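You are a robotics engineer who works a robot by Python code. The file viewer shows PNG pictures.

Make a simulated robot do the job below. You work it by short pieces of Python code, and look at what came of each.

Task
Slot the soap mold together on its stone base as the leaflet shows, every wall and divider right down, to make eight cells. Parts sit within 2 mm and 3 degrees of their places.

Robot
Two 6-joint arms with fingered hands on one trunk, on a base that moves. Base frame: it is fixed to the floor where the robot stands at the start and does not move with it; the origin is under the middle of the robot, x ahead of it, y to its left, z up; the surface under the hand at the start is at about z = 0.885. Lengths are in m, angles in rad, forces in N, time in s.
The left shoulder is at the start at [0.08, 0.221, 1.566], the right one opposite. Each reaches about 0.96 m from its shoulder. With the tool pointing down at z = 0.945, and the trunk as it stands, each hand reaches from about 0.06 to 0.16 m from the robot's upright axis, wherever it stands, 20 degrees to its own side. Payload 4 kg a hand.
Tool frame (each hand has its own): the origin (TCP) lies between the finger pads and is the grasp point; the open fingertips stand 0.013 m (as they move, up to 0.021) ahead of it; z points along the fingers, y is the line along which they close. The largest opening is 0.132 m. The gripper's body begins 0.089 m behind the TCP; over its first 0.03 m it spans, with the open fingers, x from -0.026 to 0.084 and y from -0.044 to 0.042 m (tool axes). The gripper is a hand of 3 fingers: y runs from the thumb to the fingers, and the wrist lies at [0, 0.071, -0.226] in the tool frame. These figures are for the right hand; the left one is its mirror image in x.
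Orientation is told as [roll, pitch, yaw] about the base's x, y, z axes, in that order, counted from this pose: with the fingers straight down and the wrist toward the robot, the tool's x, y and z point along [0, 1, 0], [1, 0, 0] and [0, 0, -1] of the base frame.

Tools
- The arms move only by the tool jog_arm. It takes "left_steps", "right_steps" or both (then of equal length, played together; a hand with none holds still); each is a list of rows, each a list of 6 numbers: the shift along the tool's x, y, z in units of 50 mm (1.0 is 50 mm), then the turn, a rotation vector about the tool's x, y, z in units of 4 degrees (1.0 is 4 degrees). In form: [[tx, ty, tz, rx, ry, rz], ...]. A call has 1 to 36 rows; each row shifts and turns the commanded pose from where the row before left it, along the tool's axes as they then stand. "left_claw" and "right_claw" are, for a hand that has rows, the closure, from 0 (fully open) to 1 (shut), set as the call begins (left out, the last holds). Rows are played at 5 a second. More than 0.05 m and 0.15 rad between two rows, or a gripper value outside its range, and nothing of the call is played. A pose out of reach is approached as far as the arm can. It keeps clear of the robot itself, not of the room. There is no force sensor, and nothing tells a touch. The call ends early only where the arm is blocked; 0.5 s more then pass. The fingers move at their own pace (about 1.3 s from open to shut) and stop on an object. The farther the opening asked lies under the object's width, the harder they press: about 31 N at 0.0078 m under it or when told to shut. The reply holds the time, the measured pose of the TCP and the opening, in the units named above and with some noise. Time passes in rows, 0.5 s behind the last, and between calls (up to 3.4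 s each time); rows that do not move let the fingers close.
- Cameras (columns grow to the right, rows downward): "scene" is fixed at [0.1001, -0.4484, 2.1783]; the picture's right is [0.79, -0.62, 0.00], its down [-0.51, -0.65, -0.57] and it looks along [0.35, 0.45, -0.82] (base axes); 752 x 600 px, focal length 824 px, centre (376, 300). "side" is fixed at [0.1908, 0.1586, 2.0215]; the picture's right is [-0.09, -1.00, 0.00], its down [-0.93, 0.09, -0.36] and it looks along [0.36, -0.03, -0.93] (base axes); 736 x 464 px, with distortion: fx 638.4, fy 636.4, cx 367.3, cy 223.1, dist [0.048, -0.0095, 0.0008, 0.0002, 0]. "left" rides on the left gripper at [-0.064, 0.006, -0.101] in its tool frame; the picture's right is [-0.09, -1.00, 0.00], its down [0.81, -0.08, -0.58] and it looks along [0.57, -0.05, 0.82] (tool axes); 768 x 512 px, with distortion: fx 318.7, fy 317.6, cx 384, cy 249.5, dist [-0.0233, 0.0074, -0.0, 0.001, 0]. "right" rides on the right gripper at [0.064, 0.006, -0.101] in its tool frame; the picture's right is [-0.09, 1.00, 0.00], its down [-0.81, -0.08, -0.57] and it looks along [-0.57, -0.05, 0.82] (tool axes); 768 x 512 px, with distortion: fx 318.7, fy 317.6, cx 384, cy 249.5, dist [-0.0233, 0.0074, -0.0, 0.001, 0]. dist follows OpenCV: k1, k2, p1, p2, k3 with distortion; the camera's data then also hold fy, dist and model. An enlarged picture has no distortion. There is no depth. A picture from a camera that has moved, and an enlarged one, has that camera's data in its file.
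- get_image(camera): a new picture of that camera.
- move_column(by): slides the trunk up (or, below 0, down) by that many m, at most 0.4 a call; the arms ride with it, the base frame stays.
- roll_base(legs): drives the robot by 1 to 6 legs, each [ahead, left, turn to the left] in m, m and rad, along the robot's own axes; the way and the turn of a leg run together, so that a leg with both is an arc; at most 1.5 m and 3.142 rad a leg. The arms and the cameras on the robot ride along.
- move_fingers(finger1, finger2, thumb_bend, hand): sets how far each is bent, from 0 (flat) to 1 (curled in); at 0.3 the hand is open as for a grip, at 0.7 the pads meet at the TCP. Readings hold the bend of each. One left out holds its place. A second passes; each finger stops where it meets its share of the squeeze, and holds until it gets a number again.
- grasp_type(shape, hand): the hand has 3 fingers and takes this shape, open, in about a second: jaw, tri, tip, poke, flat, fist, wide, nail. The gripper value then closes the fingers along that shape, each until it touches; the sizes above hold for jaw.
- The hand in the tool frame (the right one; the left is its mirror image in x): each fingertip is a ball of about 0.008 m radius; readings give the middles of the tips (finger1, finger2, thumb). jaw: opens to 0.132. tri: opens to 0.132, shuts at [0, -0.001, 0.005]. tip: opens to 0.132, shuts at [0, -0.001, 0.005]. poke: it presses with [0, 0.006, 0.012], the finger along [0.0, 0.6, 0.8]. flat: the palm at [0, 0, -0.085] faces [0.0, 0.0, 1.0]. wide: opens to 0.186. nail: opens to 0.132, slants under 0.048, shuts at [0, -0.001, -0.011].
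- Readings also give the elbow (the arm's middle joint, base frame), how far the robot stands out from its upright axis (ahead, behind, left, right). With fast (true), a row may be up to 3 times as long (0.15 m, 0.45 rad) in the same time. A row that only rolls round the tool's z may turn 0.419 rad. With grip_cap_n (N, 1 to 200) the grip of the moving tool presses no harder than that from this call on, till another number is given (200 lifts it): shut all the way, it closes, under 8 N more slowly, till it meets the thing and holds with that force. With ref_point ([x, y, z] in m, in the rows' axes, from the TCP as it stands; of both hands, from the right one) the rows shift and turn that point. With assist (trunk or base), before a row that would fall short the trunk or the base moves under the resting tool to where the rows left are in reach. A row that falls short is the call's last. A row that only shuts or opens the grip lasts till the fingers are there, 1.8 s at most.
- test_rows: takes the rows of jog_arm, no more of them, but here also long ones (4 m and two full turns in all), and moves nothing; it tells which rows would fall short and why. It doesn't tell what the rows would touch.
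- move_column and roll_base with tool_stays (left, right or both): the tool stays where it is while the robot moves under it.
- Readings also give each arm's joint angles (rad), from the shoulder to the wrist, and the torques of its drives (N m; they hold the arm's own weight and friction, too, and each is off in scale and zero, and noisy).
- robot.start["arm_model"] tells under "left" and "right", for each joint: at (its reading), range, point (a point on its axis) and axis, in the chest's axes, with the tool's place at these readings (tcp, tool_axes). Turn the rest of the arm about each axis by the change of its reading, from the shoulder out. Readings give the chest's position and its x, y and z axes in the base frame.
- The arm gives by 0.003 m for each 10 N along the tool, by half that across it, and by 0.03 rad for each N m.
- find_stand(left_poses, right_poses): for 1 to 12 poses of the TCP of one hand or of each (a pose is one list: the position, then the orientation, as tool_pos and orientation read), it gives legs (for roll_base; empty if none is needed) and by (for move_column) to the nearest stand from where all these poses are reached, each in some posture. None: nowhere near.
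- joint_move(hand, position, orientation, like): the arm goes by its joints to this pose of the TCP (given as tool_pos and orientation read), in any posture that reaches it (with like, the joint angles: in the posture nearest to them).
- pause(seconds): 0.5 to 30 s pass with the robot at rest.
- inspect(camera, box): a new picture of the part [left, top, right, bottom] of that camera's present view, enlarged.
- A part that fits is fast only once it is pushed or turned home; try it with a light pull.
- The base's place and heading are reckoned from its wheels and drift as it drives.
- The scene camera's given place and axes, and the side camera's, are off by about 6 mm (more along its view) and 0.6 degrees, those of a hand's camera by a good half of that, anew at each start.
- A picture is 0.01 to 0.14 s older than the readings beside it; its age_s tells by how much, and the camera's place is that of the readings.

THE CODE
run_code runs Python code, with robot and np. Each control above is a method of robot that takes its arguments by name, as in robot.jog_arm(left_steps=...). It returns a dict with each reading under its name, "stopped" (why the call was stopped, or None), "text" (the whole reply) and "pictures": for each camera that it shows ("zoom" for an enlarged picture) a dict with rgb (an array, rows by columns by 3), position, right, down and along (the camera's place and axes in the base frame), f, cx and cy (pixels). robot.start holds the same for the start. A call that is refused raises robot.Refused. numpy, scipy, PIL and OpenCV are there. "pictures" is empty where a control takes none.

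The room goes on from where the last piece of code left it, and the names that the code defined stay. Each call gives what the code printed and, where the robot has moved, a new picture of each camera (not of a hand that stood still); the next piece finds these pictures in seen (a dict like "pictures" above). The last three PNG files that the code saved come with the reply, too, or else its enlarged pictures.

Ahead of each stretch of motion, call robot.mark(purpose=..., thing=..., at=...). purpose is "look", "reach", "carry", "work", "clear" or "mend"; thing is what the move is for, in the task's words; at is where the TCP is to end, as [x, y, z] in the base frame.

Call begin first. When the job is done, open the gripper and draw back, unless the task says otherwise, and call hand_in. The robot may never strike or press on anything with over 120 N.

Request:
begin()

```text
The code runs in /workdir/runs/start0.
time_s: 0.0
left_tool_pos: [0.4637, 0.7633, 1.1938]
left_orientation: [-0.001, 0.001, -0.001]
left_finger_gap: 0.1319
left_shape: jaw
left_bend: [0.3, 0.3, 0.3]
left_fingertips: [[-0.0124, 0.0739, 0.005], [0.0119, 0.0745, 0.0046], [-0.0009, -0.0749, 0.0042]]
left_joint angles: [0.878, 1.166, 0.0, 0.428, -0.576, -2.011, -1.016]
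left_joint torques: [-3.29, 27.59, -1.06, 8.91, -0.56, -0.62, -0.16]
left_elbow: [0.3105, 0.4973, 1.4513]
right_tool_pos: [0.6783, -0.0797, 1.0931]
right_orientation: [-0.001, 0.001, 0.0]
right_finger_gap: 0.1319
right_shape: jaw
right_bend: [0.3, 0.3, 0.3]
right_fingertips: [[0.0121, 0.0736, 0.0046], [-0.0119, 0.0737, 0.0053], [0.0001, -0.0748, 0.0041]]
right_joint angles: [-0.204, 1.136, 0.0, 0.188, 0.145, -2.007, 0.218]
right_joint torques: [0.72, 22.42, 0.58, 6.91, 0.35, -0.62, -0.15]
right_elbow: [0.4299, -0.1478, 1.4433]
trunk travel left (down, up): [-0.818, 0.022]
robot x, y, heading: [-0.0023, 0.0006, -0.0]
stands out: [0.81, 0.29, 0.819, 0.302]
chest position: [0.0053, 0.0024, 1.5653]
chest axes: [[1.0, 0.0, -0.0036], [0.0, 1.0, -0.002], [0.0036, 0.002, 1.0]]
at 0 s; pictures: scene, right, left, side
```

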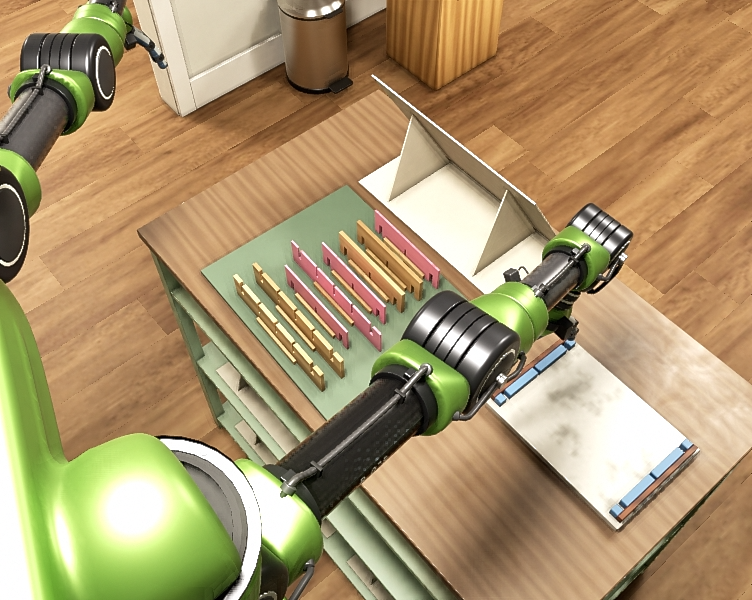

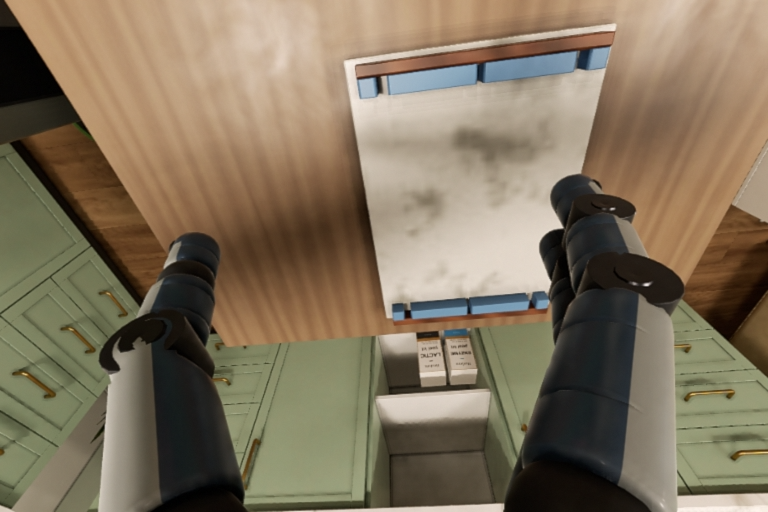

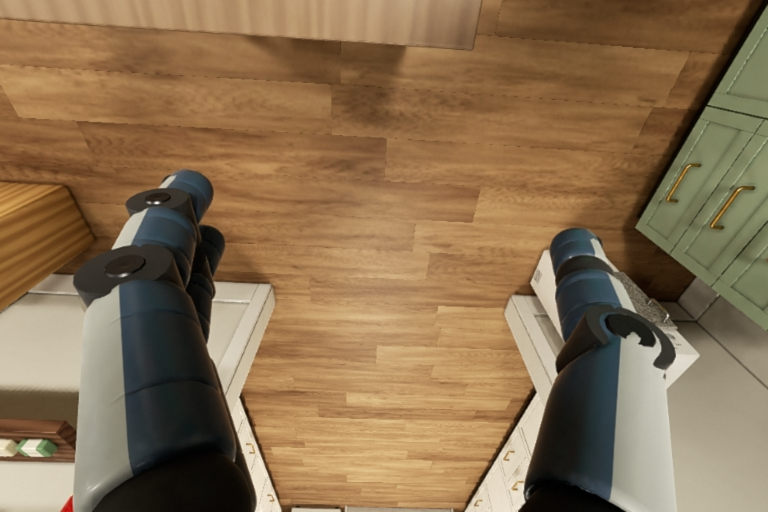

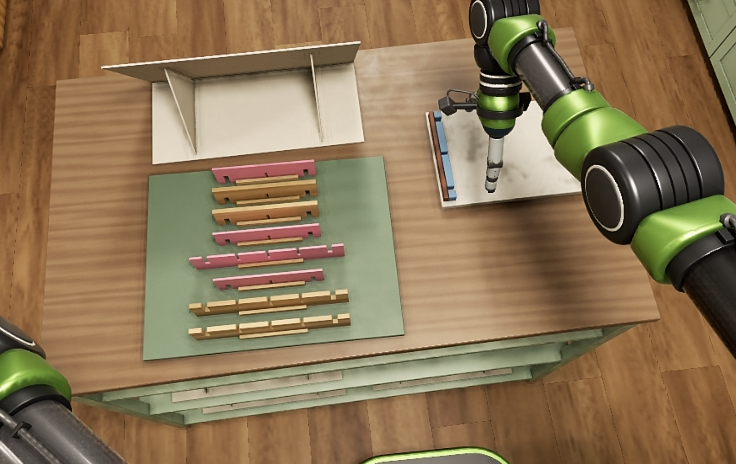

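```python
print(robot.start.keys())
print(robot.start['arm_model'])
for k,v in robot.start['pictures'].items():
    print(k,{a:b for a,b in v.items() if a!='rgb'})
r=robot.inspect(camera='side',box=[170,145,370,345])
r=robot.inspect(camera='scene',box=[210,190,460,400])
r=robot.inspect(camera='scene',box=[340,60,600,320])
```

```text
dict_keys(['stopped', 'text', 'time_s', 'left_tool_pos', 'left_orientation', 'left_finger_gap', 'left_shape', 'left_bend', 'left_fingertips', 'left_joint angles', 'left_joint torques', 'left_elbow', 'right_tool_pos', 'right_orientation', 'right_finger_gap', 'right_shape', 'right_bend', 'right_fingertips', 'right_joint angles', 'right_joint torques', 'right_elbow', 'trunk travel left (down, up)', 'robot x, y, heading', 'stands out', 'chest position', 'chest axes', 'pictures', 'arm_model'])
{'left': {'at': [0.87773, 1.16553, 0.0, 0.42743, -0.57648, -2.01132, -1.01596], 'range': [[-1.8675, 1.8675], [-1.15192, 2.16421], [0.0, 0.0], [0.03491, 2.56563], [-2.86234, 2.86234], [-2.00713, 2.00713], [-3.00197, 3.00197]], 'point': [[0.0739, 0.2175, 0.1045], [0.0743, 0.2177, 0.0009], [0.1405, 0.2973, -0.0431], [0.3044, 0.4945, -0.1107], [0.375, 0.5794, -0.1458], [0.5235, 0.7583, -0.1397], [0.4788, 0.7584, -0.1936]], 'axis': [[-0.0036, -0.002, 1.0], [0.7693, -0.6388, 0.0015], [0.0, 0.0, 0.0], [0.7693, -0.6388, 0.0015], [-0.6386, -0.7691, -0.026], [0.6547, -0.5252, -0.5437], [0.6382, -0.0015, 0.7699]], 'slides': [False, False, False, False, False, False, False], 'tcp': [0.4542, 0.7588, -0.3658], 'tool_axes': [[-0.0005, 1.0, 0.0024], [1.0, 0.0005, 0.006], [0.006, 0.0024, -1.0]]}, 'right': {'at': [-0.20455, 1.13656, 0.0, 0.18919, 0.14504, -2.00748, 0.21904], 'range': [[-1.8675, 1.8675], [-1.15192, 2.16421], [0.0, 0.0], [0.03491, 2.56563], [-2.86234, 2.86234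], [-2.00713, 2.00713], [-3.00197, 3.00197]], 'point': [[0.0739, -0.2242, 0.1036], [0.0743, -0.224, 0.0], [0.1744, -0.2032, -0.047], [0.4235, -0.1514, -0.122], [0.5187, -0.1316, -0.1849], [0.7398, -0.0856, -0.2405], [0.6951, -0.0855, -0.2943]], 'axis': [[0.0036, 0.002, -1.0], [0.2032, -0.9791, -0.0012], [0.0, 0.0, 0.0], [0.2032, -0.9791, -0.0012], [0.9508, 0.1976, -0.2387], [0.1672, -0.9757, -0.1415], [-0.6386, 0.0022, -0.7696]], 'slides': [False, False, False, False, False, False, False], 'tcp': [0.6703, -0.085, -0.4664], 'tool_axes': [[0.0, 1.0, 0.0029], [1.0, 0.0, 0.0055], [0.0055, 0.0029, -1.0]]}}
scene {'position': array([ 0.1001, -0.4484,  2.1783]), 'right': array([ 0.7857, -0.6186,  0.    ]), 'down': array([-0.508 , -0.6452, -0.5707]), 'along': array([ 0.353 ,  0.4484, -0.8212]), 'f': 824.2, 'cx': 376.0, 'cy': 300.0, 'age_s': 0.035}
right {'position': array([ 0.6846, -0.0169,  1.1949]), 'right': array([ 0.9958, -0.0918, -0.003 ]), 'down': array([-0.0734, -0.8147,  0.5753]), 'along': array([-0.0552, -0.5726, -0.818 ]), 'f': 318.7, 'cx': 384.0, 'cy': 249.5, 'fy': 317.6, 'dist': array([-0.0233,  0.0074, -0.    ,  0.001 ,  0.    ]), 'model': 'radial', 'age_s': 0.041}
left {'position': array([0.4706, 0.6998, 1.2923]), 'right': array([-0.9956, -0.0927,  0.0015]), 'down': array([-0.075 ,  0.8151,  0.5744]), 'along': array([-0.0545,  0.5718, -0.8185]), 'f': 318.7, 'cx': 384.0, 'cy': 249.5, 'fy': 317.6, 'dist': array([-0.0233,  0.0074, -0.    ,  0.001 ,  0.    ]), 'model': 'radial', 'age_s': 0.024}
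side {'position': array([0.1908, 0.1586, 2.0215]), 'right': array([-0.0938, -0.9956,  0.    ]), 'down': array([-0.927 ,  0.0874, -0.3648]), 'along': array([ 0.3632, -0.0342, -0.9311]), 'f': 638.4, 'cx': 367.3, 'cy': 223.1, 'fy': 636.4, 'dist': array([ 0.048 , -0.0095,  0.0008,  0.0002,  0.    ]), 'model': 'radial', 'age_s': 0.078}
at 0 s; pictures: 002_zoom.png, 003_zoom.png, 004_zoom.png
```

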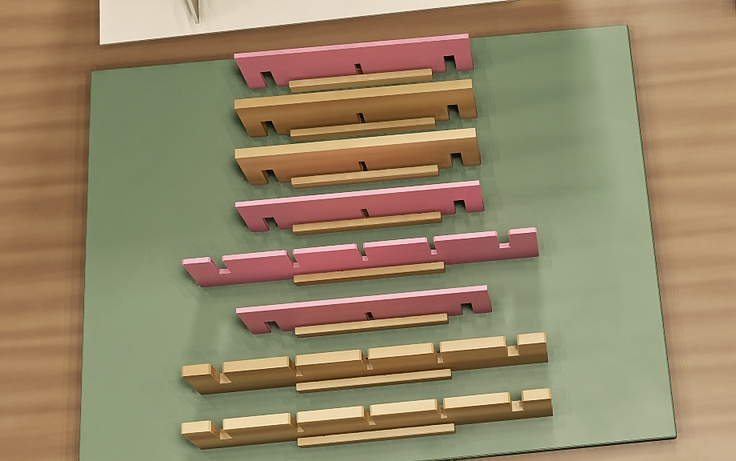

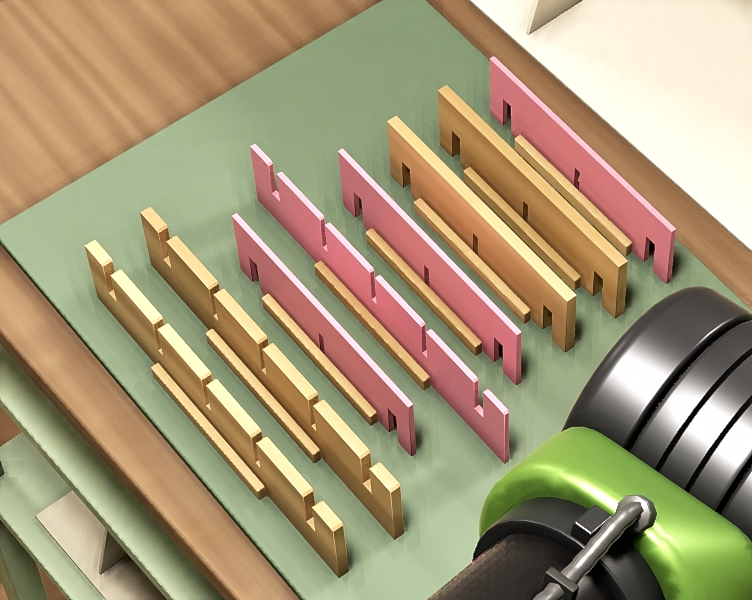

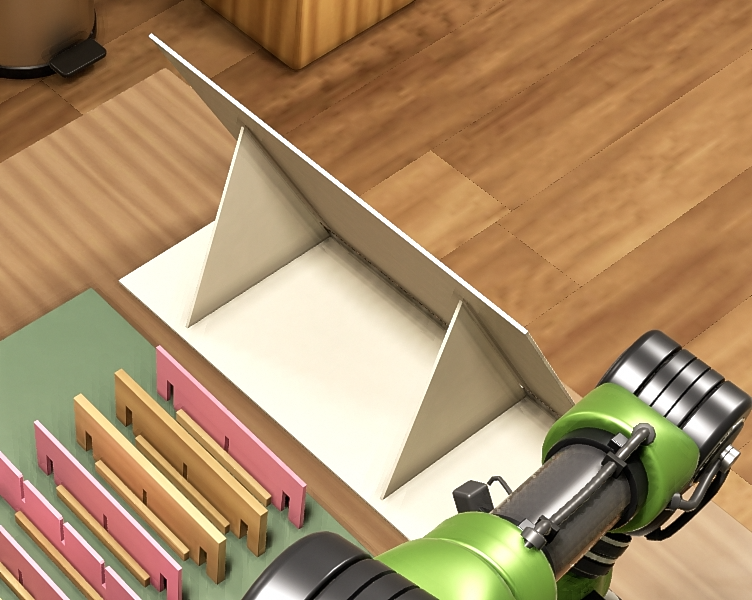

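```python
import cv2, numpy as np
from PIL import Image
from scipy.spatial.transform import Rotation as Rot
np.set_printoptions(precision=4,suppress=True,linewidth=150)
def Kof(p):
    return np.array([[p['f'],0,p['cx']],[0,p.get('fy',p['f']),p['cy']],[0,0,1.]])
def Rof(p):
    R=np.array([p['right'],p['down'],p['along']],float).T
    u,s,vt=np.linalg.svd(R); return u@vt
def ray(p,uv):
    uv=np.array(uv,float).reshape(-1,1,2)
    d=p.get('dist',None)
    n=cv2.undistortPoints(uv,Kof(p),None if d is None else np.array(d,float)).reshape(-1,2)
    v=np.c_[n,np.ones(len(n))]@Rof(p).T
    return v/np.linalg.norm(v,axis=1,keepdims=True)
def onz(p,uv,z):
    v=ray(p,uv); o=np.array(p['position'])
    P=o+v*((z-o[2])/v[:,2])[:,None]
    return P[0] if len(P)==1 else P
def proj(p,P):
    P=np.array(P,float).reshape(-1,3)
    c=(P-np.array(p['position']))@Rof(p)
    d=p.get('dist',None)
    uv,_=cv2.projectPoints(c,np.zeros(3),np.zeros(3),Kof(p),np.zeros(5) if d is None else np.array(d,float))
    return uv.reshape(-1,2)
def tri(obs):
    A=np.zeros((3,3));b=np.zeros(3)
    for p,uv in obs:
        v=ray(p,uv)[0];M=np.eye(3)-np.outer(v,v);A+=M;b+=M@np.array(p['position'])
    X=np.linalg.solve(A,b)
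    return X,[np.round(proj(p,X)[0]-np.array(uv),1) for p,uv in obs]
def zoom(cam,box):
    return robot.inspect(camera=cam,box=box)['pictures']['zoom']
def save(p,name):
    Image.fromarray(p['rgb'] if isinstance(p,dict) else p).save(name)
S0=robot.start['pictures']
zA=zoom('side',[180,150,360,260]);zB=zoom('side',[180,235,360,345]);zC=zoom('side',[410,95,590,215])
print({a:b for a,b in zA.items() if a!='rgb'})
```

```text
{'position': array([0.1908, 0.1586, 2.0215]), 'right': array([-0.0938, -0.9956,  0.    ]), 'down': array([-0.927 ,  0.0874, -0.3648]), 'along': array([ 0.3632, -0.0342, -0.9311]), 'f': 2620.6, 'cx': 766.0, 'cy': 304.8, 'age_s': 0.078}
at 0 s; pictures: 005_zoom.png, 006_zoom.png, 007_zoom.png
```

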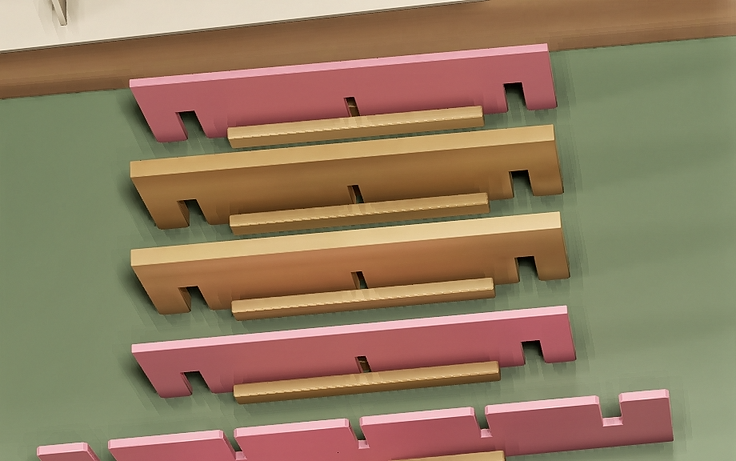

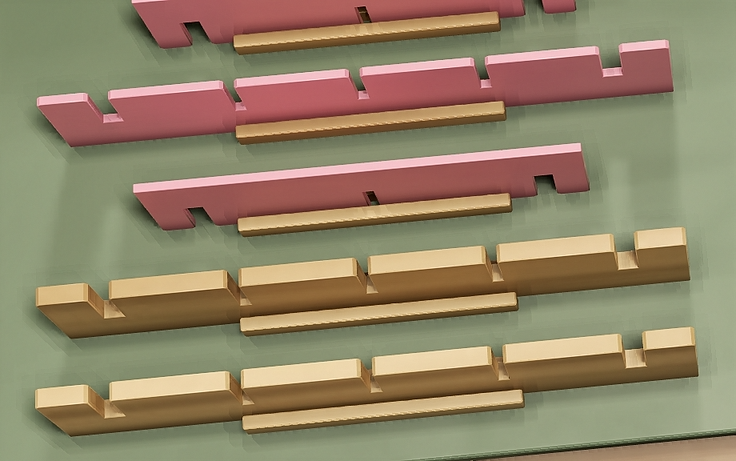

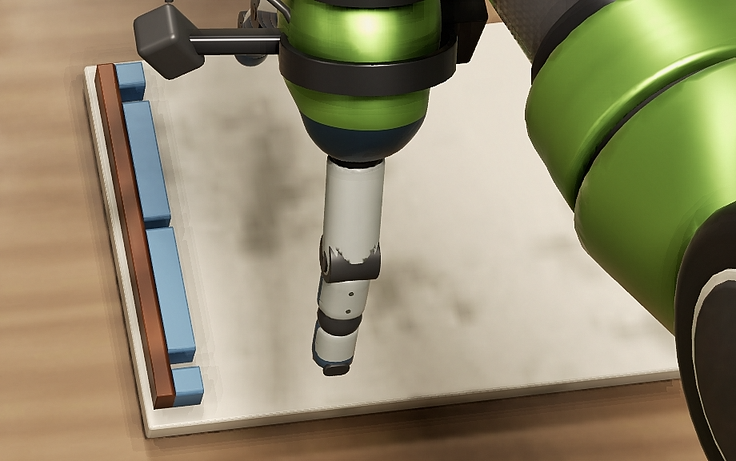

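```python
zD=zoom('scene',[470,320,720,540]);zE=zoom('right',[330,10,630,130]);zF=zoom('right',[370,240,570,340])
```

```text
at 0 s; pictures: 008_zoom.png, 009_zoom.png, 010_zoom.png
```

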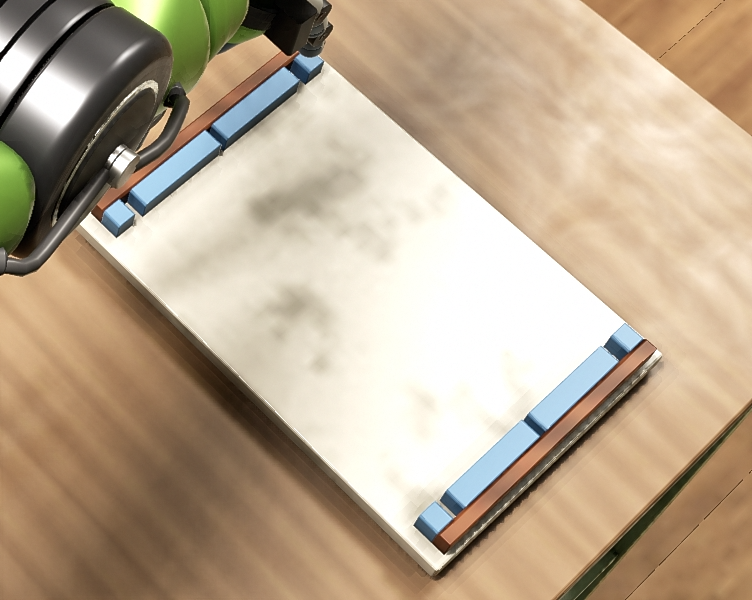

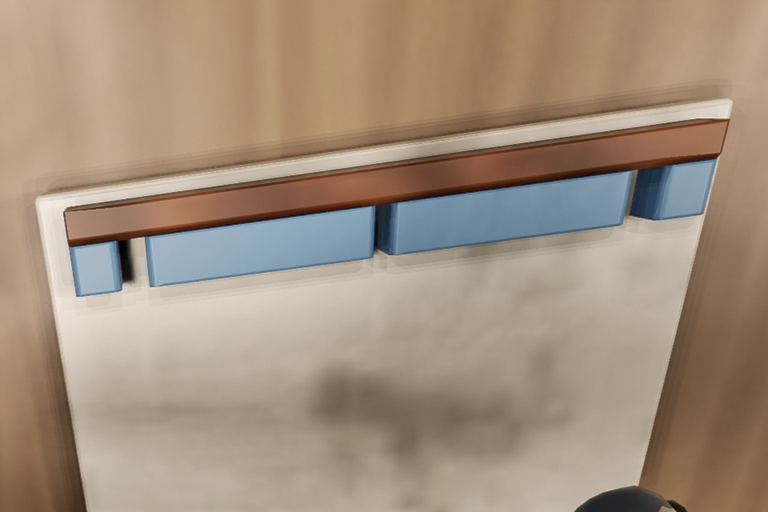

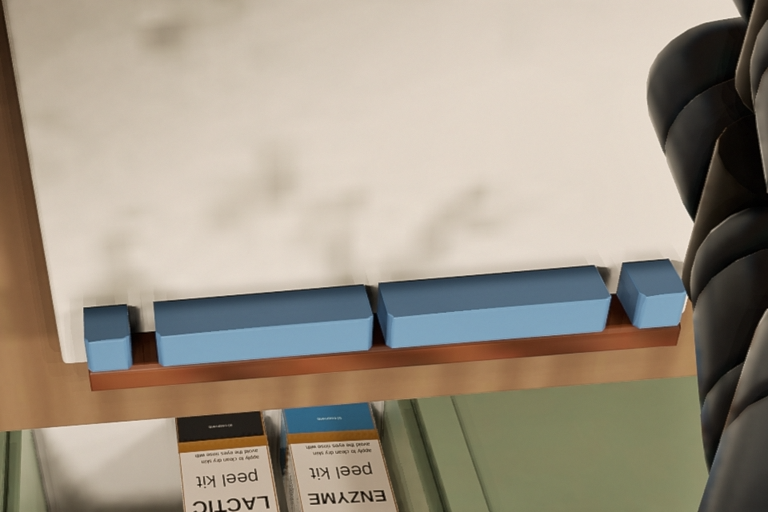

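```python
zL=zoom('scene',[340,60,600,320]); zL2=zoom('side',[90,25,380,175]); zP=zoom('scene',[210,190,460,400])
sc,sd=S0['scene'],S0['side']
print('leaf TL',tri([(zL,(151,36)),(sd,(103,67))]))
print('leaf TR',tri([(zL,(527,332)),(sd,(360,42))]))
print('foot FL',tri([(zL,(120,281)),(sd,(153,163))]))
print('table corner',tri([(sc,(138,231)),(sd,(42,397))]))
print('mat corner',tri([(sc,(201,271)),(sd,(143,359))]))
print('mat corner',tri([(sc,(348,185)),(sd,(149,175))]))
print('pinkfar L',tri([(zP,(491,58)),(zA,(130,82))]))
print('pinkfar R',tri([(zP,(674,228)),(zA,(548,47))]))
print('near L',tri([(zP,(91,243)),(zB,(36,398))]))
print('near R',tri([(zP,(339,527)),(zB,(694,336))]))
print('stone',tri([(S0['right'],(345,60)),(zC,(147,432))]))
print('stone',tri([(S0['right'],(616,24)),(zC,(85,67))]))
print('stone',tri([(zF,(63,362)),(zD,(435,571))]))
```

```text
leaf TL (array([0.8592, 0.5322, 1.1329]), [array([-4.2,  5.6]), array([-0.7, -3.5])])
leaf TR (array([0.871 , 0.1075, 1.1355]), [array([-6.3,  7.5]), array([-0.4, -4.3])])
foot FL (array([0.8206, 0.5338, 0.8637]), [array([-5.4,  5.3]), array([-0.3, -3.5])])
table corner (array([0.3786, 0.7063, 0.8676]), [array([-3.3,  1.5]), array([ 0.9, -4.4])])
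mat corner (array([0.4265, 0.5371, 0.868 ]), [array([-3.2,  1.8]), array([ 0.5, -4.2])])
mat corner (array([0.7953, 0.541 , 0.8637]), [array([-2.7,  2.5]), array([-0.3, -3.9])])
pinkfar L (array([0.7602, 0.4006, 0.9342]), [array([-7.3,  7. ]), array([ -1. , -15.3])])
pinkfar R (array([0.7588, 0.2067, 0.94  ]), [array([-9.6,  9. ]), array([ -0.9, -18.6])])
near L (array([0.455 , 0.4413, 0.9311]), [array([-10.9,   6.6]), array([  1.6, -20. ])])
near R (array([0.4546, 0.164 , 0.9371]), [array([-12.4,   8.2]), array([  0.6, -21.3])])
stone (array([ 0.6502, -0.032 ,  0.89  ]), [array([ 0.2, -5.1]), array([7.3, 0.5])])
stone (array([ 0.8929, -0.0321,  0.8416]), [array([-1.4,  0.1]), array([-0.1, -2. ])])
stone (array([ 0.6643, -0.3315,  0.9086]), [array([18.5, 10.1]), array([-11.9,   4.1])])
at 0 s; pictures: 011_zoom.png, 012_zoom.png, 013_zoom.png
```

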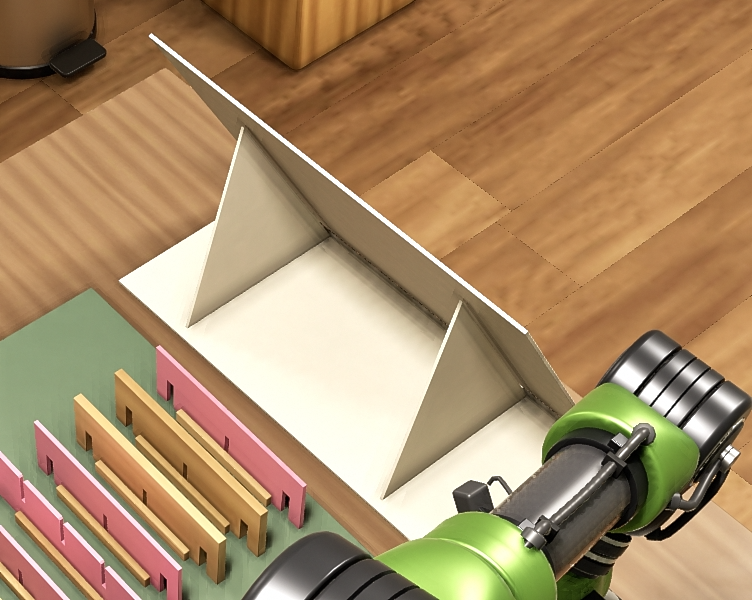

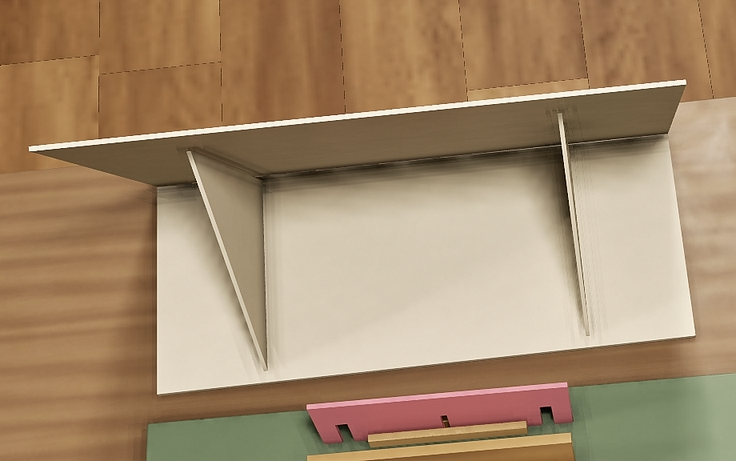

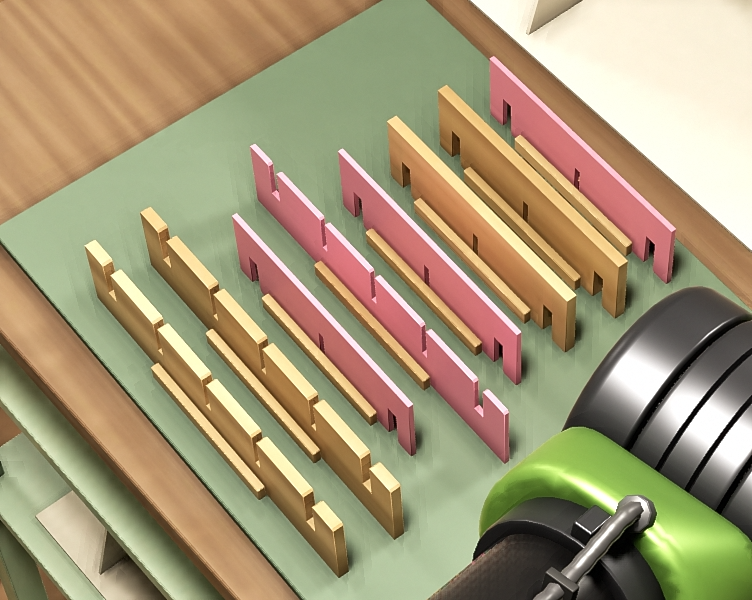

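```python
from scipy.optimize import least_squares
AM=robot.start['arm_model']
R0=np.array([[0,1,0],[1,0,0],[0,0,-1.]]).T
def Rrpy(o): return Rot.from_euler('xyz',o).as_matrix()@R0
def rpyR(R): return Rot.from_matrix(R@R0.T).as_euler('xyz')
def fk(h,q,chest=None,allp=False):
    m=AM[h];R=np.eye(3);t=np.zeros(3);pts=[]
    for i in range(7):
        a=np.array(m['axis'][i]);p=np.array(m['point'][i])
        pts.append(R@p+t)
        if np.linalg.norm(a)<.5: continue
        Ri=Rot.from_rotvec(a/np.linalg.norm(a)*(q[i]-m['at'][i])).as_matrix()
        t=R@(p-Ri@p)+t;R=R@Ri
    P=R@np.array(m['tcp'])+t;Rt=R@np.array(m['tool_axes']).T
    cp,cA=chest if chest is not None else CH0
    if allp: return cp+cA@P,cA@Rt,np.array([cp+cA@x for x in pts])
    return cp+cA@P,cA@Rt
CH0=(np.array(robot.start['chest position']),np.array(robot.start['chest axes']).T)
for h in ['left','right']:
    P,R=fk(h,robot.start[h+'_joint angles']);print(P,rpyR(R))
IDX=[0,1,3,4,5,6]
def ik(h,P,R,q0,dz=0,dxy=(0,0)):
    ch=(CH0[0]+np.array([dxy[0],dxy[1],dz]),CH0[1])
    rg=np.array(AM[h]['range'])[IDX]
    def f(x):
        q=np.zeros(7);q[IDX]=x;p,r=fk(h,q,ch)
        return np.r_[p-P,0.2*Rot.from_matrix(r@R.T).as_rotvec()]
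    x0=np.clip(np.array(q0)[IDX],rg[:,0]+1e-3,rg[:,1]-1e-3)
    s=least_squares(f,x0,bounds=(rg[:,0],rg[:,1]),max_nfev=60)
    q=np.zeros(7);q[IDX]=s.x
    return q,np.linalg.norm(s.fun)
rng=np.random.default_rng(0)
def ikall(h,P,R,dz=0,n=12,dxy=(0,0)):
    rg=np.array(AM[h]['range']);out=[]
    for i in range(n):
        q0=rng.uniform(rg[:,0],rg[:,1]);q0[0]*=.3;q0[1]=.7;q0[3]=1
        q,e=ik(h,np.array(P),R,q0,dz,dxy)
        if e<1e-3 and not any(np.abs(q-o).max()<.05 for o in out): out.append(q)
    return out
import time
t0=time.time()
for dz in [0,-0.15,-0.3]:
  for P in [(0.455,0.3,0.92),(0.76,0.3,0.93),(0.76,-0.19,0.94)]:
    for yaw in [0,90,-90,180]:
        s=ikall('right',P,Rrpy([0,0,np.radians(yaw)]),dz,n=5)
        print(dz,P,yaw,[np.round(q[IDX],2).tolist() for q in s])
print(time.time()-t0)
```

```text
[0.4584 0.7608 1.1968] [ 0.0011 -0.0036  0.0006]
[ 0.6734 -0.0839  1.096 ] [ 0.0013 -0.0007  0.0002]
0 (0.455, 0.3, 0.92) 0 []
0 (0.455, 0.3, 0.92) 90 []
0 (0.455, 0.3, 0.92) -90 [[-0.88, 0.85, 0.21, 0.77, -0.63, 1.91]]
0 (0.455, 0.3, 0.92) 180 []
0 (0.76, 0.3, 0.93) 0 []
0 (0.76, 0.3, 0.93) 90 []
0 (0.76, 0.3, 0.93) -90 []
0 (0.76, 0.3, 0.93) 180 []
0 (0.76, -0.19, 0.94) 0 []
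0 (0.76, -0.19, 0.94) 90 []
0 (0.76, -0.19, 0.94) -90 []
0 (0.76, -0.19, 0.94) 180 []
-0.15 (0.455, 0.3, 0.92) 0 []
-0.15 (0.455, 0.3, 0.92) 90 []
-0.15 (0.455, 0.3, 0.92) -90 [[-0.88, 0.6, 1.13, 0.46, -1.2, 2.4]]
-0.15 (0.455, 0.3, 0.92) 180 [[-1.04, 0.66, 1.03, -0.61, -1.34, -2.06]]
-0.15 (0.76, 0.3, 0.93) 0 []
-0.15 (0.76, 0.3, 0.93) 90 []
-0.15 (0.76, 0.3, 0.93) -90 []
-0.15 (0.76, 0.3, 0.93) 180 []
-0.15 (0.76, -0.19, 0.94) 0 []
-0.15 (0.76, -0.19, 0.94) 90 []
-0.15 (0.76, -0.19, 0.94) -90 []
-0.15 (0.76, -0.19, 0.94) 180 []
-0.3 (0.455, 0.3, 0.92) 0 []
-0.3 (0.455, 0.3, 0.92) 90 []
-0.3 (0.455, 0.3, 0.92) -90 [[-0.88, 0.71, 1.39, -2.72, 1.53, -0.58]]
-0.3 (0.455, 0.3, 0.92) 180 [[-1.04, 0.75, 1.31, 2.55, 1.65, 0.87]]
-0.3 (0.76, 0.3, 0.93) 0 []
-0.3 (0.76, 0.3, 0.93) 90 []
-0.3 (0.76, 0.3, 0.93) -90 []
-0.3 (0.76, 0.3, 0.93) 180 []
-0.3 (0.76, -0.19, 0.94) 0 []
-0.3 (0.76, -0.19, 0.94) 90 [[-0.15, 1.07, 0.75, 2.42, 1.85, 1.52], [-0.15, 1.07, 0.75, -0.72, -1.85, -1.62]]
-0.3 (0.76, -0.19, 0.94) -90 [[0.06, 1.04, 0.81, 0.72, -1.82, 1.71], [0.06, 1.04, 0.81, -2.42, 1.82, -1.43]]
-0.3 (0.76, -0.19, 0.94) 180 []
11.496220827102661
at 0 s; pictures: none, as the robot has not moved
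```

```python
zb=zoom('side',[300,330,660,464])
for z in [0.1,0.2,0.3,0.4]: print(z,onz(sd,[(435,448),(365,461),(505,461)],z).round(3).tolist())
print('table near edge',onz(sd,[(42,397),(350,360),(660,321)],0.868), onz(sc,[(138,231),(450,560)],0.868))
print('table far',onz(sd,[(57,80),(573,28)],0.868),onz(sc,[(752,446),(628,600)],0.868))
print('stone sc',onz(zD,[(435,571),(661,355),(78,222)],0.885))
print('stone sd',onz(zC,[(147,432),(85,67),(678,374)],0.885))
print('stone rh',onz(S0['right'],[(345,60),(616,24)],0.885),onz(zF,[(63,362)],0.885))
print('left cam floor',onz(S0['left'],[(640,230),(768,340),(275,290),(510,300),(95,235)],0.0))
print('floor feet',onz(sd,[(186,428),(533,383)],0.0))
```

```text
0.1 [[0.242, -0.038, 0.1], [0.226, 0.162, 0.1], [0.191, -0.228, 0.1]]
0.2 [[0.239, -0.028, 0.2], [0.224, 0.162, 0.2], [0.191, -0.208, 0.2]]
0.3 [[0.236, -0.018, 0.3], [0.222, 0.162, 0.3], [0.191, -0.188, 0.3]]
0.4 [[0.234, -0.007, 0.4], [0.22, 0.161, 0.4], [0.191, -0.168, 0.4]]
table near edge [[ 0.3712  0.7069  0.868 ]
 [ 0.3815  0.1717  0.868 ]
 [ 0.401  -0.3938  0.868 ]] [[ 0.3858  0.7054  0.868 ]
 [ 0.4447 -0.2006  0.868 ]]
table far [[ 1.0246  0.7347  0.868 ]
 [ 1.0559 -0.3741  0.868 ]] [[ 0.983  -0.3747  0.868 ]
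 [ 0.6201 -0.4173  0.868 ]]
stone sc [[ 0.6822 -0.3319  0.885 ]
 [ 0.8953 -0.3253  0.885 ]
 [ 0.6734 -0.0325  0.885 ]]
stone sd [[ 0.6528 -0.0292  0.885 ]
 [ 0.8659 -0.025   0.885 ]
 [ 0.6591 -0.3022  0.885 ]]
stone rh [[ 0.6488 -0.0359  0.885 ]
 [ 0.8684 -0.0302  0.885 ]] [ 0.6563 -0.3514  0.885 ]
left cam floor [[-0.8286  1.3756  0.    ]
 [-2.1     2.0798  0.    ]
 [ 0.9522  1.927   0.    ]
 [-0.35    1.8832  0.    ]
 [ 1.7952  1.6455  0.    ]]
floor feet [[ 0.372   0.6874  0.    ]
 [ 0.4038 -0.3736  0.    ]]
at 0 s; pictures: 014_zoom.png
```

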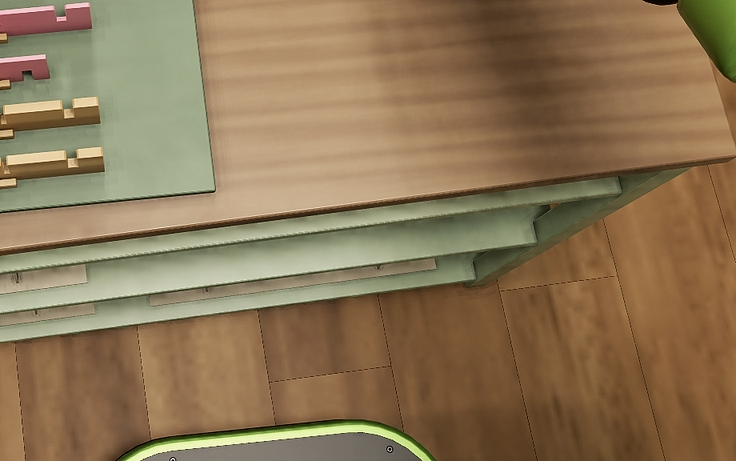

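```python
def make_ik(h):
    m=AM[h];pt=np.array(m['point']);ax=np.array(m['axis']);at=np.array(m['at'])
    Rt=np.array(m['tool_axes']).T;tcp=np.array(m['tcp'])
    wt=Rt.T@(pt[5]-tcp);a7t=Rt.T@ax[6];a6t=Rt.T@ax[5]
    sh=pt[1];u=pt[3]-sh;w=pt[5]-pt[3];L1=np.linalg.norm(u);L2=np.linalg.norm(w)
    el=lambda v:np.arctan2(v[2],np.hypot(v[0],v[1]))
    az0=np.arctan2((pt[5]-sh)[1],(pt[5]-sh)[0]);eu0=el(u);ew0=el(w);ef0=el(ax[4]*np.sign(ax[4]@w))
    return dict(wt=wt,a7t=a7t,a6t=a6t,sh=sh,L1=L1,L2=L2,az0=az0,eu0=eu0,ew0=ew0,ef0=ef0,at=at,ax=ax,Rt=Rt)
G=make_ik('right');print({k:v for k,v in G.items() if k not in('ax','Rt')})
def aik(S,P,R):
    # S shoulder (world); returns az, upper elev, elbow bend, q5,q6,q7 (normal branch), elbow pos
    W=P+R@G['wt'];d=W-S;r=np.hypot(d[0],d[1]);D=np.linalg.norm(d);L1,L2=G['L1'],G['L2']
    if D>L1+L2-1e-4: return None
    az=np.arctan2(d[1],d[0]);sl=np.arctan2(d[2],r)
    a1=np.arccos((L1**2+D**2-L2**2)/(2*L1*D));a2=np.arccos((L2**2+D**2-L1**2)/(2*L2*D))
    eu=sl-a1;ew=sl+a2;ef=ew+G['ef0']-G['ew0']
    hd=np.array([np.cos(az),np.sin(az),0]);up=np.array([0,0,1.])
    f=hd*np.cos(ef)+up*np.sin(ef);n=np.cross(hd,up)
    a7=R@G['a7t'];q6=-np.arccos(np.clip(f@a7,-1,1))
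    a6=np.cross(a7,f);a6/=np.linalg.norm(a6)
    q5=np.arctan2(np.cross(n,a6)@f,n@a6)
    ref=R@G['a6t'];q7=G['at'][6]+np.arctan2(np.cross(a6,ref)@a7,a6@ref)
    q7=(q7+np.pi)%(2*np.pi)-np.pi
    E=S+L1*(hd*np.cos(eu)+up*np.sin(eu))
    q2=G['at'][1]+eu-G['eu0'];q4=G['at'][3]+(ew-eu)-(G['ew0']-G['eu0'])
    return dict(az=az,q2=q2,q4=q4,q5=q5,q6=q6,q7=q7,E=E,D=D,W=W)
S=CH0[0]+CH0[1]@G['sh']+np.array([0,0,-.3])
print(aik(S,np.array([0.76,-0.19,0.94]),Rrpy([0,0,np.pi/2])))
print(aik(S,np.array([0.455,0.3,0.92]),Rrpy([0,0,np.pi])))
```

```text
{'wt': array([ 0.0001,  0.0707, -0.2255]), 'a7t': array([-0.    , -0.6428,  0.7661]), 'a6t': array([-0.9761,  0.1664,  0.1396]), 'sh': array([ 0.0743, -0.224 ,  0.    ]), 'L1': np.float64(0.37695543503178197), 'L2': np.float64(0.34411855515214523), 'az0': np.float64(0.20504133255549797), 'eu0': np.float64(-0.32958002430538885), 'ew0': np.float64(-0.3515549454257634), 'ef0': np.float64(-0.24102151447177067), 'at': array([-0.2046,  1.1366,  0.    ,  0.1892,  0.145 , -2.0075,  0.219 ])}
{'az': np.float64(0.14930782607289855), 'q2': np.float64(1.0655419640847754), 'q4': np.float64(0.748889252997881), 'q5': np.float64(-0.7237768768088758), 'q6': np.float64(-1.8550828362519776), 'q7': np.float64(-1.6197854777464666), 'E': array([ 0.4228, -0.17  ,  1.1185]), 'D': np.float64(0.6952232403622418), 'W': array([ 0.7599, -0.1193,  1.1655])}
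{'az': np.float64(1.042116910693691), 'q2': np.float64(0.7500748170215432), 'q4': np.float64(1.3067293789125867), 'q5': np.float64(-0.5902404477726443), 'q6': np.float64(-1.645323619817343), 'q7': np.float64(-2.2720214749295304), 'E': array([0.223 , 0.0239, 1.018 ]), 'D': np.float64(0.6158051183416515), 'W': array([0.3843, 0.2999, 1.1455])}
at 0 s; pictures: none, as the robot has not moved
```

```python
def Ry(yaw,beta=0): return Rrpy([0,0,np.radians(yaw)])@Rot.from_rotvec([0,np.radians(beta),0]).as_matrix()
def margin(S,P,R):
    a=aik(S,np.array(P),R)
    if a is None: return -1,'reach'
    m={'q7':(3.0-abs(a['q7'])) if a['q7']<0 else -1,'q6':2.007-abs(a['q6']),'q6s':abs(a['q6'])-.3,'reach':(0.721-a['D'])*8,'elb':(a['E'][2]-1.0)*5+max(0,0.3-a['E'][0])*5}
    k=min(m,key=m.get);return m[k],k
def setA(b): return [((x,0.303,z),Ry(180,b)) for x in(0.455,0.585) for z in(0.915,1.0)]+[((x,-0.19,z),Ry(181.5,b)) for x in(0.688,0.836) for z in(0.93,1.0)]
def setB(b): return [((x,0.303,z),Ry(180,b)) for x in(0.54,0.76) for z in(0.915,1.0)]+[((0.762,y,z),Ry(91.5,b)) for y in(-0.075,-0.305) for z in(0.93,1.01)]
for name,fn in [('A',setA),('B',setB),('AB',lambda b:setA(b)+setB(b))]:
  for b in [0,-12,12]:
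    ps=fn(b)
    for xs in [0.19,0.23,0.28]:
        best=None
        for ys in np.arange(-0.42,0.1,0.02):
            for zs in np.arange(1.16,1.5,0.02):
                mm=(9,'')
                for P,R in ps:
                    mm=min(mm,margin(np.array([xs,ys,zs]),P,R))
                    if best is not None and mm[0]<best[0][0]: break
                if best is None or mm[0]>best[0][0]: best=(mm,round(ys,2),round(zs,2))
        print(name,b,xs,best)
```

```text
A 0 0.19 ((np.float64(0.0007348785404577285), 'q7'), np.float64(-0.3), np.float64(1.36))
A 0 0.23 ((np.float64(0.014291777668185901), 'q7'), np.float64(-0.3), np.float64(1.4))
A 0 0.28 ((np.float64(0.05336155738139681), 'reach'), np.float64(-0.32), np.float64(1.4))
A -12 0.19 ((np.float64(0.04096584844672879), 'q7'), np.float64(-0.32), np.float64(1.38))
A -12 0.23 ((np.float64(0.07727527449847926), 'reach'), np.float64(-0.34), np.float64(1.4))
A -12 0.28 ((np.float64(0.11452104805752628), 'q7'), np.float64(-0.34), np.float64(1.4))
A 12 0.19 ((np.float64(-0.12637051108891661), 'q7'), np.float64(-0.26), np.float64(1.34))
A 12 0.23 ((np.float64(-0.08852551489556504), 'q7'), np.float64(-0.26), np.float64(1.38))
A 12 0.28 ((np.float64(-0.04943092396680093), 'q7'), np.float64(-0.26), np.float64(1.44))
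B 0 0.19 ((np.float64(0.23134316263055887), 'q6'), np.float64(-0.02), np.float64(1.48))
B 0 0.23 ((np.float64(0.2666465392537001), 'reach'), np.float64(0.06), np.float64(1.48))
B 0 0.28 ((np.float64(0.2964399571768497), 'q6'), np.float64(0.08), np.float64(1.5))
B -12 0.19 ((np.float64(0.39356484975119876), 'reach'), np.float64(0.0), np.float64(1.5))
B -12 0.23 ((np.float64(0.3866291096763279), 'q6'), np.float64(0.02), np.float64(1.5))
B -12 0.28 ((np.float64(0.3839868499472239), 'q7'), np.float64(0.06), np.float64(1.5))
B 12 0.19 ((np.float64(0.07086537934284909), 'q6'), np.float64(-0.04), np.float64(1.44))
B 12 0.23 ((np.float64(0.11713683251341878), 'q6'), np.float64(0.0), np.float64(1.48))
B 12 0.28 ((np.float64(0.16917033359154177), 'q6'), np.float64(0.06), np.float64(1.5))
AB 0 0.19 ((-1, 'reach'), np.float64(-0.42), np.float64(1.16))
AB 0 0.23 ((np.float64(-0.2563146163562062), 'q6'), np.float64(-0.22), np.float64(1.32))
AB 0 0.28 ((np.float64(-0.18730922342675838), 'q6'), np.float64(-0.22), np.float64(1.42))
AB -12 0.19 ((np.float64(-0.11370027571881369), 'q7'), np.float64(-0.22), np.float64(1.34))
AB -12 0.23 ((np.float64(-0.09029069233638864), 'q6'), np.float64(-0.24), np.float64(1.38))
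AB -12 0.28 ((np.float64(-0.1002924524216664), 'q6'), np.float64(-0.24), np.float64(1.42))
AB 12 0.19 ((-1, 'reach'), np.float64(-0.42), np.float64(1.16))
AB 12 0.23 ((-1, 'reach'), np.float64(-0.42), np.float64(1.16))
AB 12 0.28 ((-1, 'reach'), np.float64(-0.42), np.float64(1.16))
at 0 s; pictures: none, as the robot has not moved
```

```python
def partposes(xp,xq,b): return [((xp,0.303,z),Ry(180,b)) for z in(0.91,0.985)]+[((xq,-0.19,z),Ry(181.5,b)) for z in(0.925,0.985)]
for xs in [0.19,0.23,0.27]:
  for b in [0,-10,-15,-20,-25]:
    res=[]
    for ys in np.arange(-0.42,-0.2,0.01):
        per=[];tab=[]
        for xp,xq in [(0.455,0.836),(0.5,0.688),(0.585,0.762)]:
            ps=partposes(xp,xq,b)
            tab.append([min(margin(np.array([xs,ys,zs]),P,R)[0] for P,R in ps) for zs in np.arange(1.3,1.56,0.02)])
        tab=np.array(tab)
        res.append((round(tab.max(1).min(),3),round(ys,2),(1.3+.02*tab.argmax(1)).round(2).tolist(),round(tab.min(0).max(),3),round(1.3+.02*tab.min(0).argmax(),2)))
    print(xs,b,max(res),'| single',max(res,key=lambda r:r[3])[1::2],max(res,key=lambda r:r[3])[4])
```

```text
0.19 0 (np.float64(0.015), np.float64(-0.31), [1.44, 1.4, 1.32], np.float64(-0.133), np.float64(1.32)) | single (np.float64(-0.3), np.float64(0.004)) 1.36
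0.19 -10 (np.float64(0.071), np.float64(-0.33), [1.3, 1.4, 1.34], np.float64(0.024), np.float64(1.36)) | single (np.float64(-0.32), np.float64(0.044)) 1.38
0.19 -15 (np.float64(0.094), np.float64(-0.34), [1.3, 1.4, 1.36], np.float64(0.052), np.float64(1.38)) | single (np.float64(-0.34), np.float64(0.052)) 1.38
0.19 -20 (np.float64(0.115), np.float64(-0.35), [1.3, 1.4, 1.36], np.float64(0.071), np.float64(1.38)) | single (np.float64(-0.35), np.float64(0.071)) 1.38
0.19 -25 (np.float64(0.119), np.float64(-0.36), [1.32, 1.4, 1.36], np.float64(0.07), np.float64(1.38)) | single (np.float64(-0.36), np.float64(0.07)) 1.38
0.23 0 (np.float64(0.035), np.float64(-0.31), [1.46, 1.42, 1.36], np.float64(0.02), np.float64(1.38)) | single (np.float64(-0.31), np.float64(0.02)) 1.38
0.23 -10 (np.float64(0.085), np.float64(-0.34), [1.34, 1.42, 1.36], np.float64(0.065), np.float64(1.38)) | single (np.float64(-0.33), np.float64(0.076)) 1.4
0.23 -15 (np.float64(0.119), np.float64(-0.35), [1.34, 1.42, 1.38], np.float64(0.064), np.float64(1.4)) | single (np.float64(-0.34), np.float64(0.083)) 1.4
0.23 -20 (np.float64(0.137), np.float64(-0.36), [1.34, 1.42, 1.38], np.float64(0.104), np.float64(1.4)) | single (np.float64(-0.36), np.float64(0.104)) 1.4
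0.23 -25 (np.float64(0.151), np.float64(-0.37), [1.34, 1.42, 1.38], np.float64(0.107), np.float64(1.4)) | single (np.float64(-0.37), np.float64(0.107)) 1.4
0.27 0 (np.float64(0.069), np.float64(-0.32), [1.46, 1.42, 1.38], np.float64(0.037), np.float64(1.38)) | single (np.float64(-0.31), np.float64(0.042)) 1.4
0.27 -10 (np.float64(0.113), np.float64(-0.34), [1.36, 1.44, 1.4], np.float64(0.112), np.float64(1.4)) | single (np.float64(-0.34), np.float64(0.112)) 1.4
0.27 -15 (np.float64(0.134), np.float64(-0.35), [1.36, 1.42, 1.4], np.float64(0.124), np.float64(1.4)) | single (np.float64(-0.35), np.float64(0.124)) 1.4
0.27 -20 (np.float64(0.157), np.float64(-0.37), [1.38, 1.42, 1.4], np.float64(0.125), np.float64(1.4)) | single (np.float64(-0.37), np.float64(0.125)) 1.4
0.27 -25 (np.float64(0.171), np.float64(-0.38), [1.38, 1.44, 1.4], np.float64(0.123), np.float64(1.4)) | single (np.float64(-0.38), np.float64(0.123)) 1.4
at 0 s; pictures: none, as the robot has not moved
```

```python
def margin2(S,P,R):
    a=aik(S,np.array(P),R)
    if a is None: return -1,'reach'
    m={'q7':(3.0-abs(a['q7'])),'q6':2.007-abs(a['q6']),'q6s':abs(a['q6'])-.3,'reach':(0.721-a['D'])*8,'elb':(a['E'][2]-1.0)*5+max(0,0.3-a['E'][0])*5}
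    k=min(m,key=m.get);return round(m[k],3),k
def setC(b): return [((x,0.303,z),Ry(0,b)) for x in(0.455,0.585) for z in(0.91,0.985)]+[((x,-0.19,z),Ry(181.5,b)) for x in(0.688,0.836) for z in(0.925,0.985)]
def setD(b,y0=180,y1=91.5): return [((x,0.303,z),Ry(y0,b)) for x in(0.54,0.76) for z in(0.91,0.99)]+[((0.762,y,z),Ry(y1,b)) for y in(-0.075,-0.305) for z in(0.925,1.0)]
def search(ps,xs):
    best=None
    for ys in np.arange(-0.3,0.2,0.02):
        for zs in np.arange(1.3,1.59,0.02):
            mm=(9,'')
            for P,R in ps:
                mm=min(mm,margin2(np.array([xs,ys,zs]),P,R))
                if best is not None and mm[0]<best[0][0]: break
            if best is None or mm[0]>best[0][0]: best=(mm,round(ys,2),round(zs,2))
    return best
for xs in [0.19,0.23]:
    for b in [0,10,15,20,25,-10]:
        print('C',xs,b,search(setC(b),xs))
    for y0,y1 in [(180,91.5),(180,-88.5),(0,-88.5)]:
        for b in [0,-10,10]: print('D',xs,y0,y1,b,search(setD(b,y0,y1),xs))
```

```text
C 0.19 0 ((np.float64(-0.147), 'q6'), np.float64(-0.06), np.float64(1.54))
C 0.19 10 ((np.float64(-0.01), 'q6'), np.float64(-0.08), np.float64(1.56))
C 0.19 15 ((np.float64(-0.038), 'q6'), np.float64(-0.04), np.float64(1.56))
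C 0.19 20 ((np.float64(-0.052), 'q7'), np.float64(-0.04), np.float64(1.54))
C 0.19 25 ((np.float64(-0.015), 'q6'), np.float64(-0.02), np.float64(1.56))
C 0.19 -10 ((np.float64(-0.277), 'q6'), np.float64(-0.04), np.float64(1.52))
D 0.19 180 91.5 0 ((np.float64(0.234), 'q6'), np.float64(0.0), np.float64(1.46))
D 0.19 180 91.5 -10 ((np.float64(0.36), 'q6'), np.float64(0.0), np.float64(1.48))
D 0.19 180 91.5 10 ((np.float64(0.101), 'q6'), np.float64(0.0), np.float64(1.42))
D 0.19 180 -88.5 0 ((np.float64(0.04), 'reach'), np.float64(-0.08), np.float64(1.46))
D 0.19 180 -88.5 -10 ((np.float64(-0.014), 'q6'), np.float64(-0.14), np.float64(1.44))
D 0.19 180 -88.5 10 ((np.float64(0.09), 'q6'), np.float64(-0.04), np.float64(1.46))
D 0.19 0 -88.5 0 ((np.float64(-0.722), 'q6'), np.float64(0.02), np.float64(1.3))
D 0.19 0 -88.5 -10 ((-1, 'reach'), np.float64(-0.3), np.float64(1.3))
D 0.19 0 -88.5 10 ((np.float64(-0.584), 'q6'), np.float64(-0.02), np.float64(1.3))
C 0.23 0 ((np.float64(-0.041), 'q6'), np.float64(-0.06), np.float64(1.58))
C 0.23 10 ((np.float64(0.052), 'q7'), np.float64(-0.08), np.float64(1.58))
C 0.23 15 ((np.float64(0.006), 'q7'), np.float64(-0.06), np.float64(1.58))
C 0.23 20 ((np.float64(-0.006), 'q6'), np.float64(-0.02), np.float64(1.58))
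C 0.23 25 ((np.float64(0.002), 'reach'), np.float64(-0.26), np.float64(1.46))
C 0.23 -10 ((np.float64(-0.152), 'q6'), np.float64(-0.02), np.float64(1.58))
D 0.23 180 91.5 0 ((np.float64(0.284), 'q6'), np.float64(0.02), np.float64(1.5))
D 0.23 180 91.5 -10 ((np.float64(0.427), 'q6'), np.float64(0.02), np.float64(1.52))
D 0.23 180 91.5 10 ((np.float64(0.148), 'q6'), np.float64(0.0), np.float64(1.48))
D 0.23 180 -88.5 0 ((np.float64(0.06), 'reach'), np.float64(-0.08), np.float64(1.52))
D 0.23 180 -88.5 -10 ((np.float64(0.01), 'q6'), np.float64(-0.12), np.float64(1.5))
D 0.23 180 -88.5 10 ((np.float64(0.087), 'q6'), np.float64(-0.02), np.float64(1.5))
D 0.23 0 -88.5 0 ((np.float64(-0.578), 'q6'), np.float64(0.02), np.float64(1.4))
D 0.23 0 -88.5 -10 ((np.float64(-0.734), 'q6'), np.float64(0.0), np.float64(1.32))
D 0.23 0 -88.5 10 ((np.float64(-0.429), 'q6'), np.float64(0.04), np.float64(1.46))
at 0 s; pictures: none, as the robot has not moved
```

```python
rs=[robot.get_image(camera='right') for i in range(6)]
for r in rs: print(r['time_s'],r.get('right_tool_pos'),r.get('right_orientation'),r['pictures']['right']['position'],r['pictures']['right']['along'])
print(rs[0]['text'])
z1=zoom('right',[330,10,458,95]);z2=zoom('right',[458,10,586,95])
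for z in(z1,z2):print({a:b for a,b in z.items() if a!='rgb'},z['rgb'].shape)
```

```text
Traceback (most recent call last):
  File "code11", line 3, in <module>
    for r in rs: print(r['time_s'],r.get('right_tool_pos'),r.get('right_orientation'),r['pictures']['right']['position'],r['pictures']['right']['along'])
                       ~^^^^^^^^^^
KeyError: 'time_s'
at 0 s; pictures: none, as the robot has not moved
```

```python
print(rs[0].keys(),rs[0]['text'])
for r in rs: print(r['pictures']['right']['position'],r['pictures']['right']['along'],r['pictures']['right']['right'])
z1=zoom('right',[330,10,458,95]);z2=zoom('right',[458,10,586,95])
for z in(z1,z2):print({a:b for a,b in z.items() if a!='rgb'},z['rgb'].shape)
```

```text
dict_keys(['stopped', 'text', 'taken', 'pictures']) taken
[ 0.6846 -0.0169  1.1949] [-0.0552 -0.5726 -0.818 ] [ 0.9958 -0.0918 -0.003 ]
[ 0.6846 -0.0169  1.1949] [-0.0552 -0.5726 -0.818 ] [ 0.9958 -0.0918 -0.003 ]
[ 0.6846 -0.0169  1.1949] [-0.0552 -0.5726 -0.818 ] [ 0.9958 -0.0918 -0.003 ]
[ 0.6846 -0.0169  1.1949] [-0.0552 -0.5726 -0.818 ] [ 0.9958 -0.0918 -0.003 ]
[ 0.6846 -0.0169  1.1949] [-0.0552 -0.5726 -0.818 ] [ 0.9958 -0.0918 -0.003 ]
[ 0.6846 -0.0169  1.1949] [-0.0552 -0.5726 -0.818 ] [ 0.9958 -0.0918 -0.003 ]
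{'position': array([ 0.6846, -0.0169,  1.1949]), 'right': array([ 0.9958, -0.0918, -0.003 ]), 'down': array([-0.0734, -0.8147,  0.5753]), 'along': array([-0.0552, -0.5726, -0.818 ]), 'f': 1868.9, 'cx': 325.7, 'cy': 1425.8, 'age_s': 0.041} (512, 768, 3)
{'position': array([ 0.6846, -0.0169,  1.1949]), 'right': array([ 0.9958, -0.0918, -0.003 ]), 'down': array([-0.0734, -0.8147,  0.5753]), 'along': array([-0.0552, -0.5726, -0.818 ]), 'f': 1854.6, 'cx': -427.9, 'cy': 1419.3, 'age_s': 0.041} (512, 768, 3)
at 0 s; pictures: 021_zoom.png, 022_zoom.png
```

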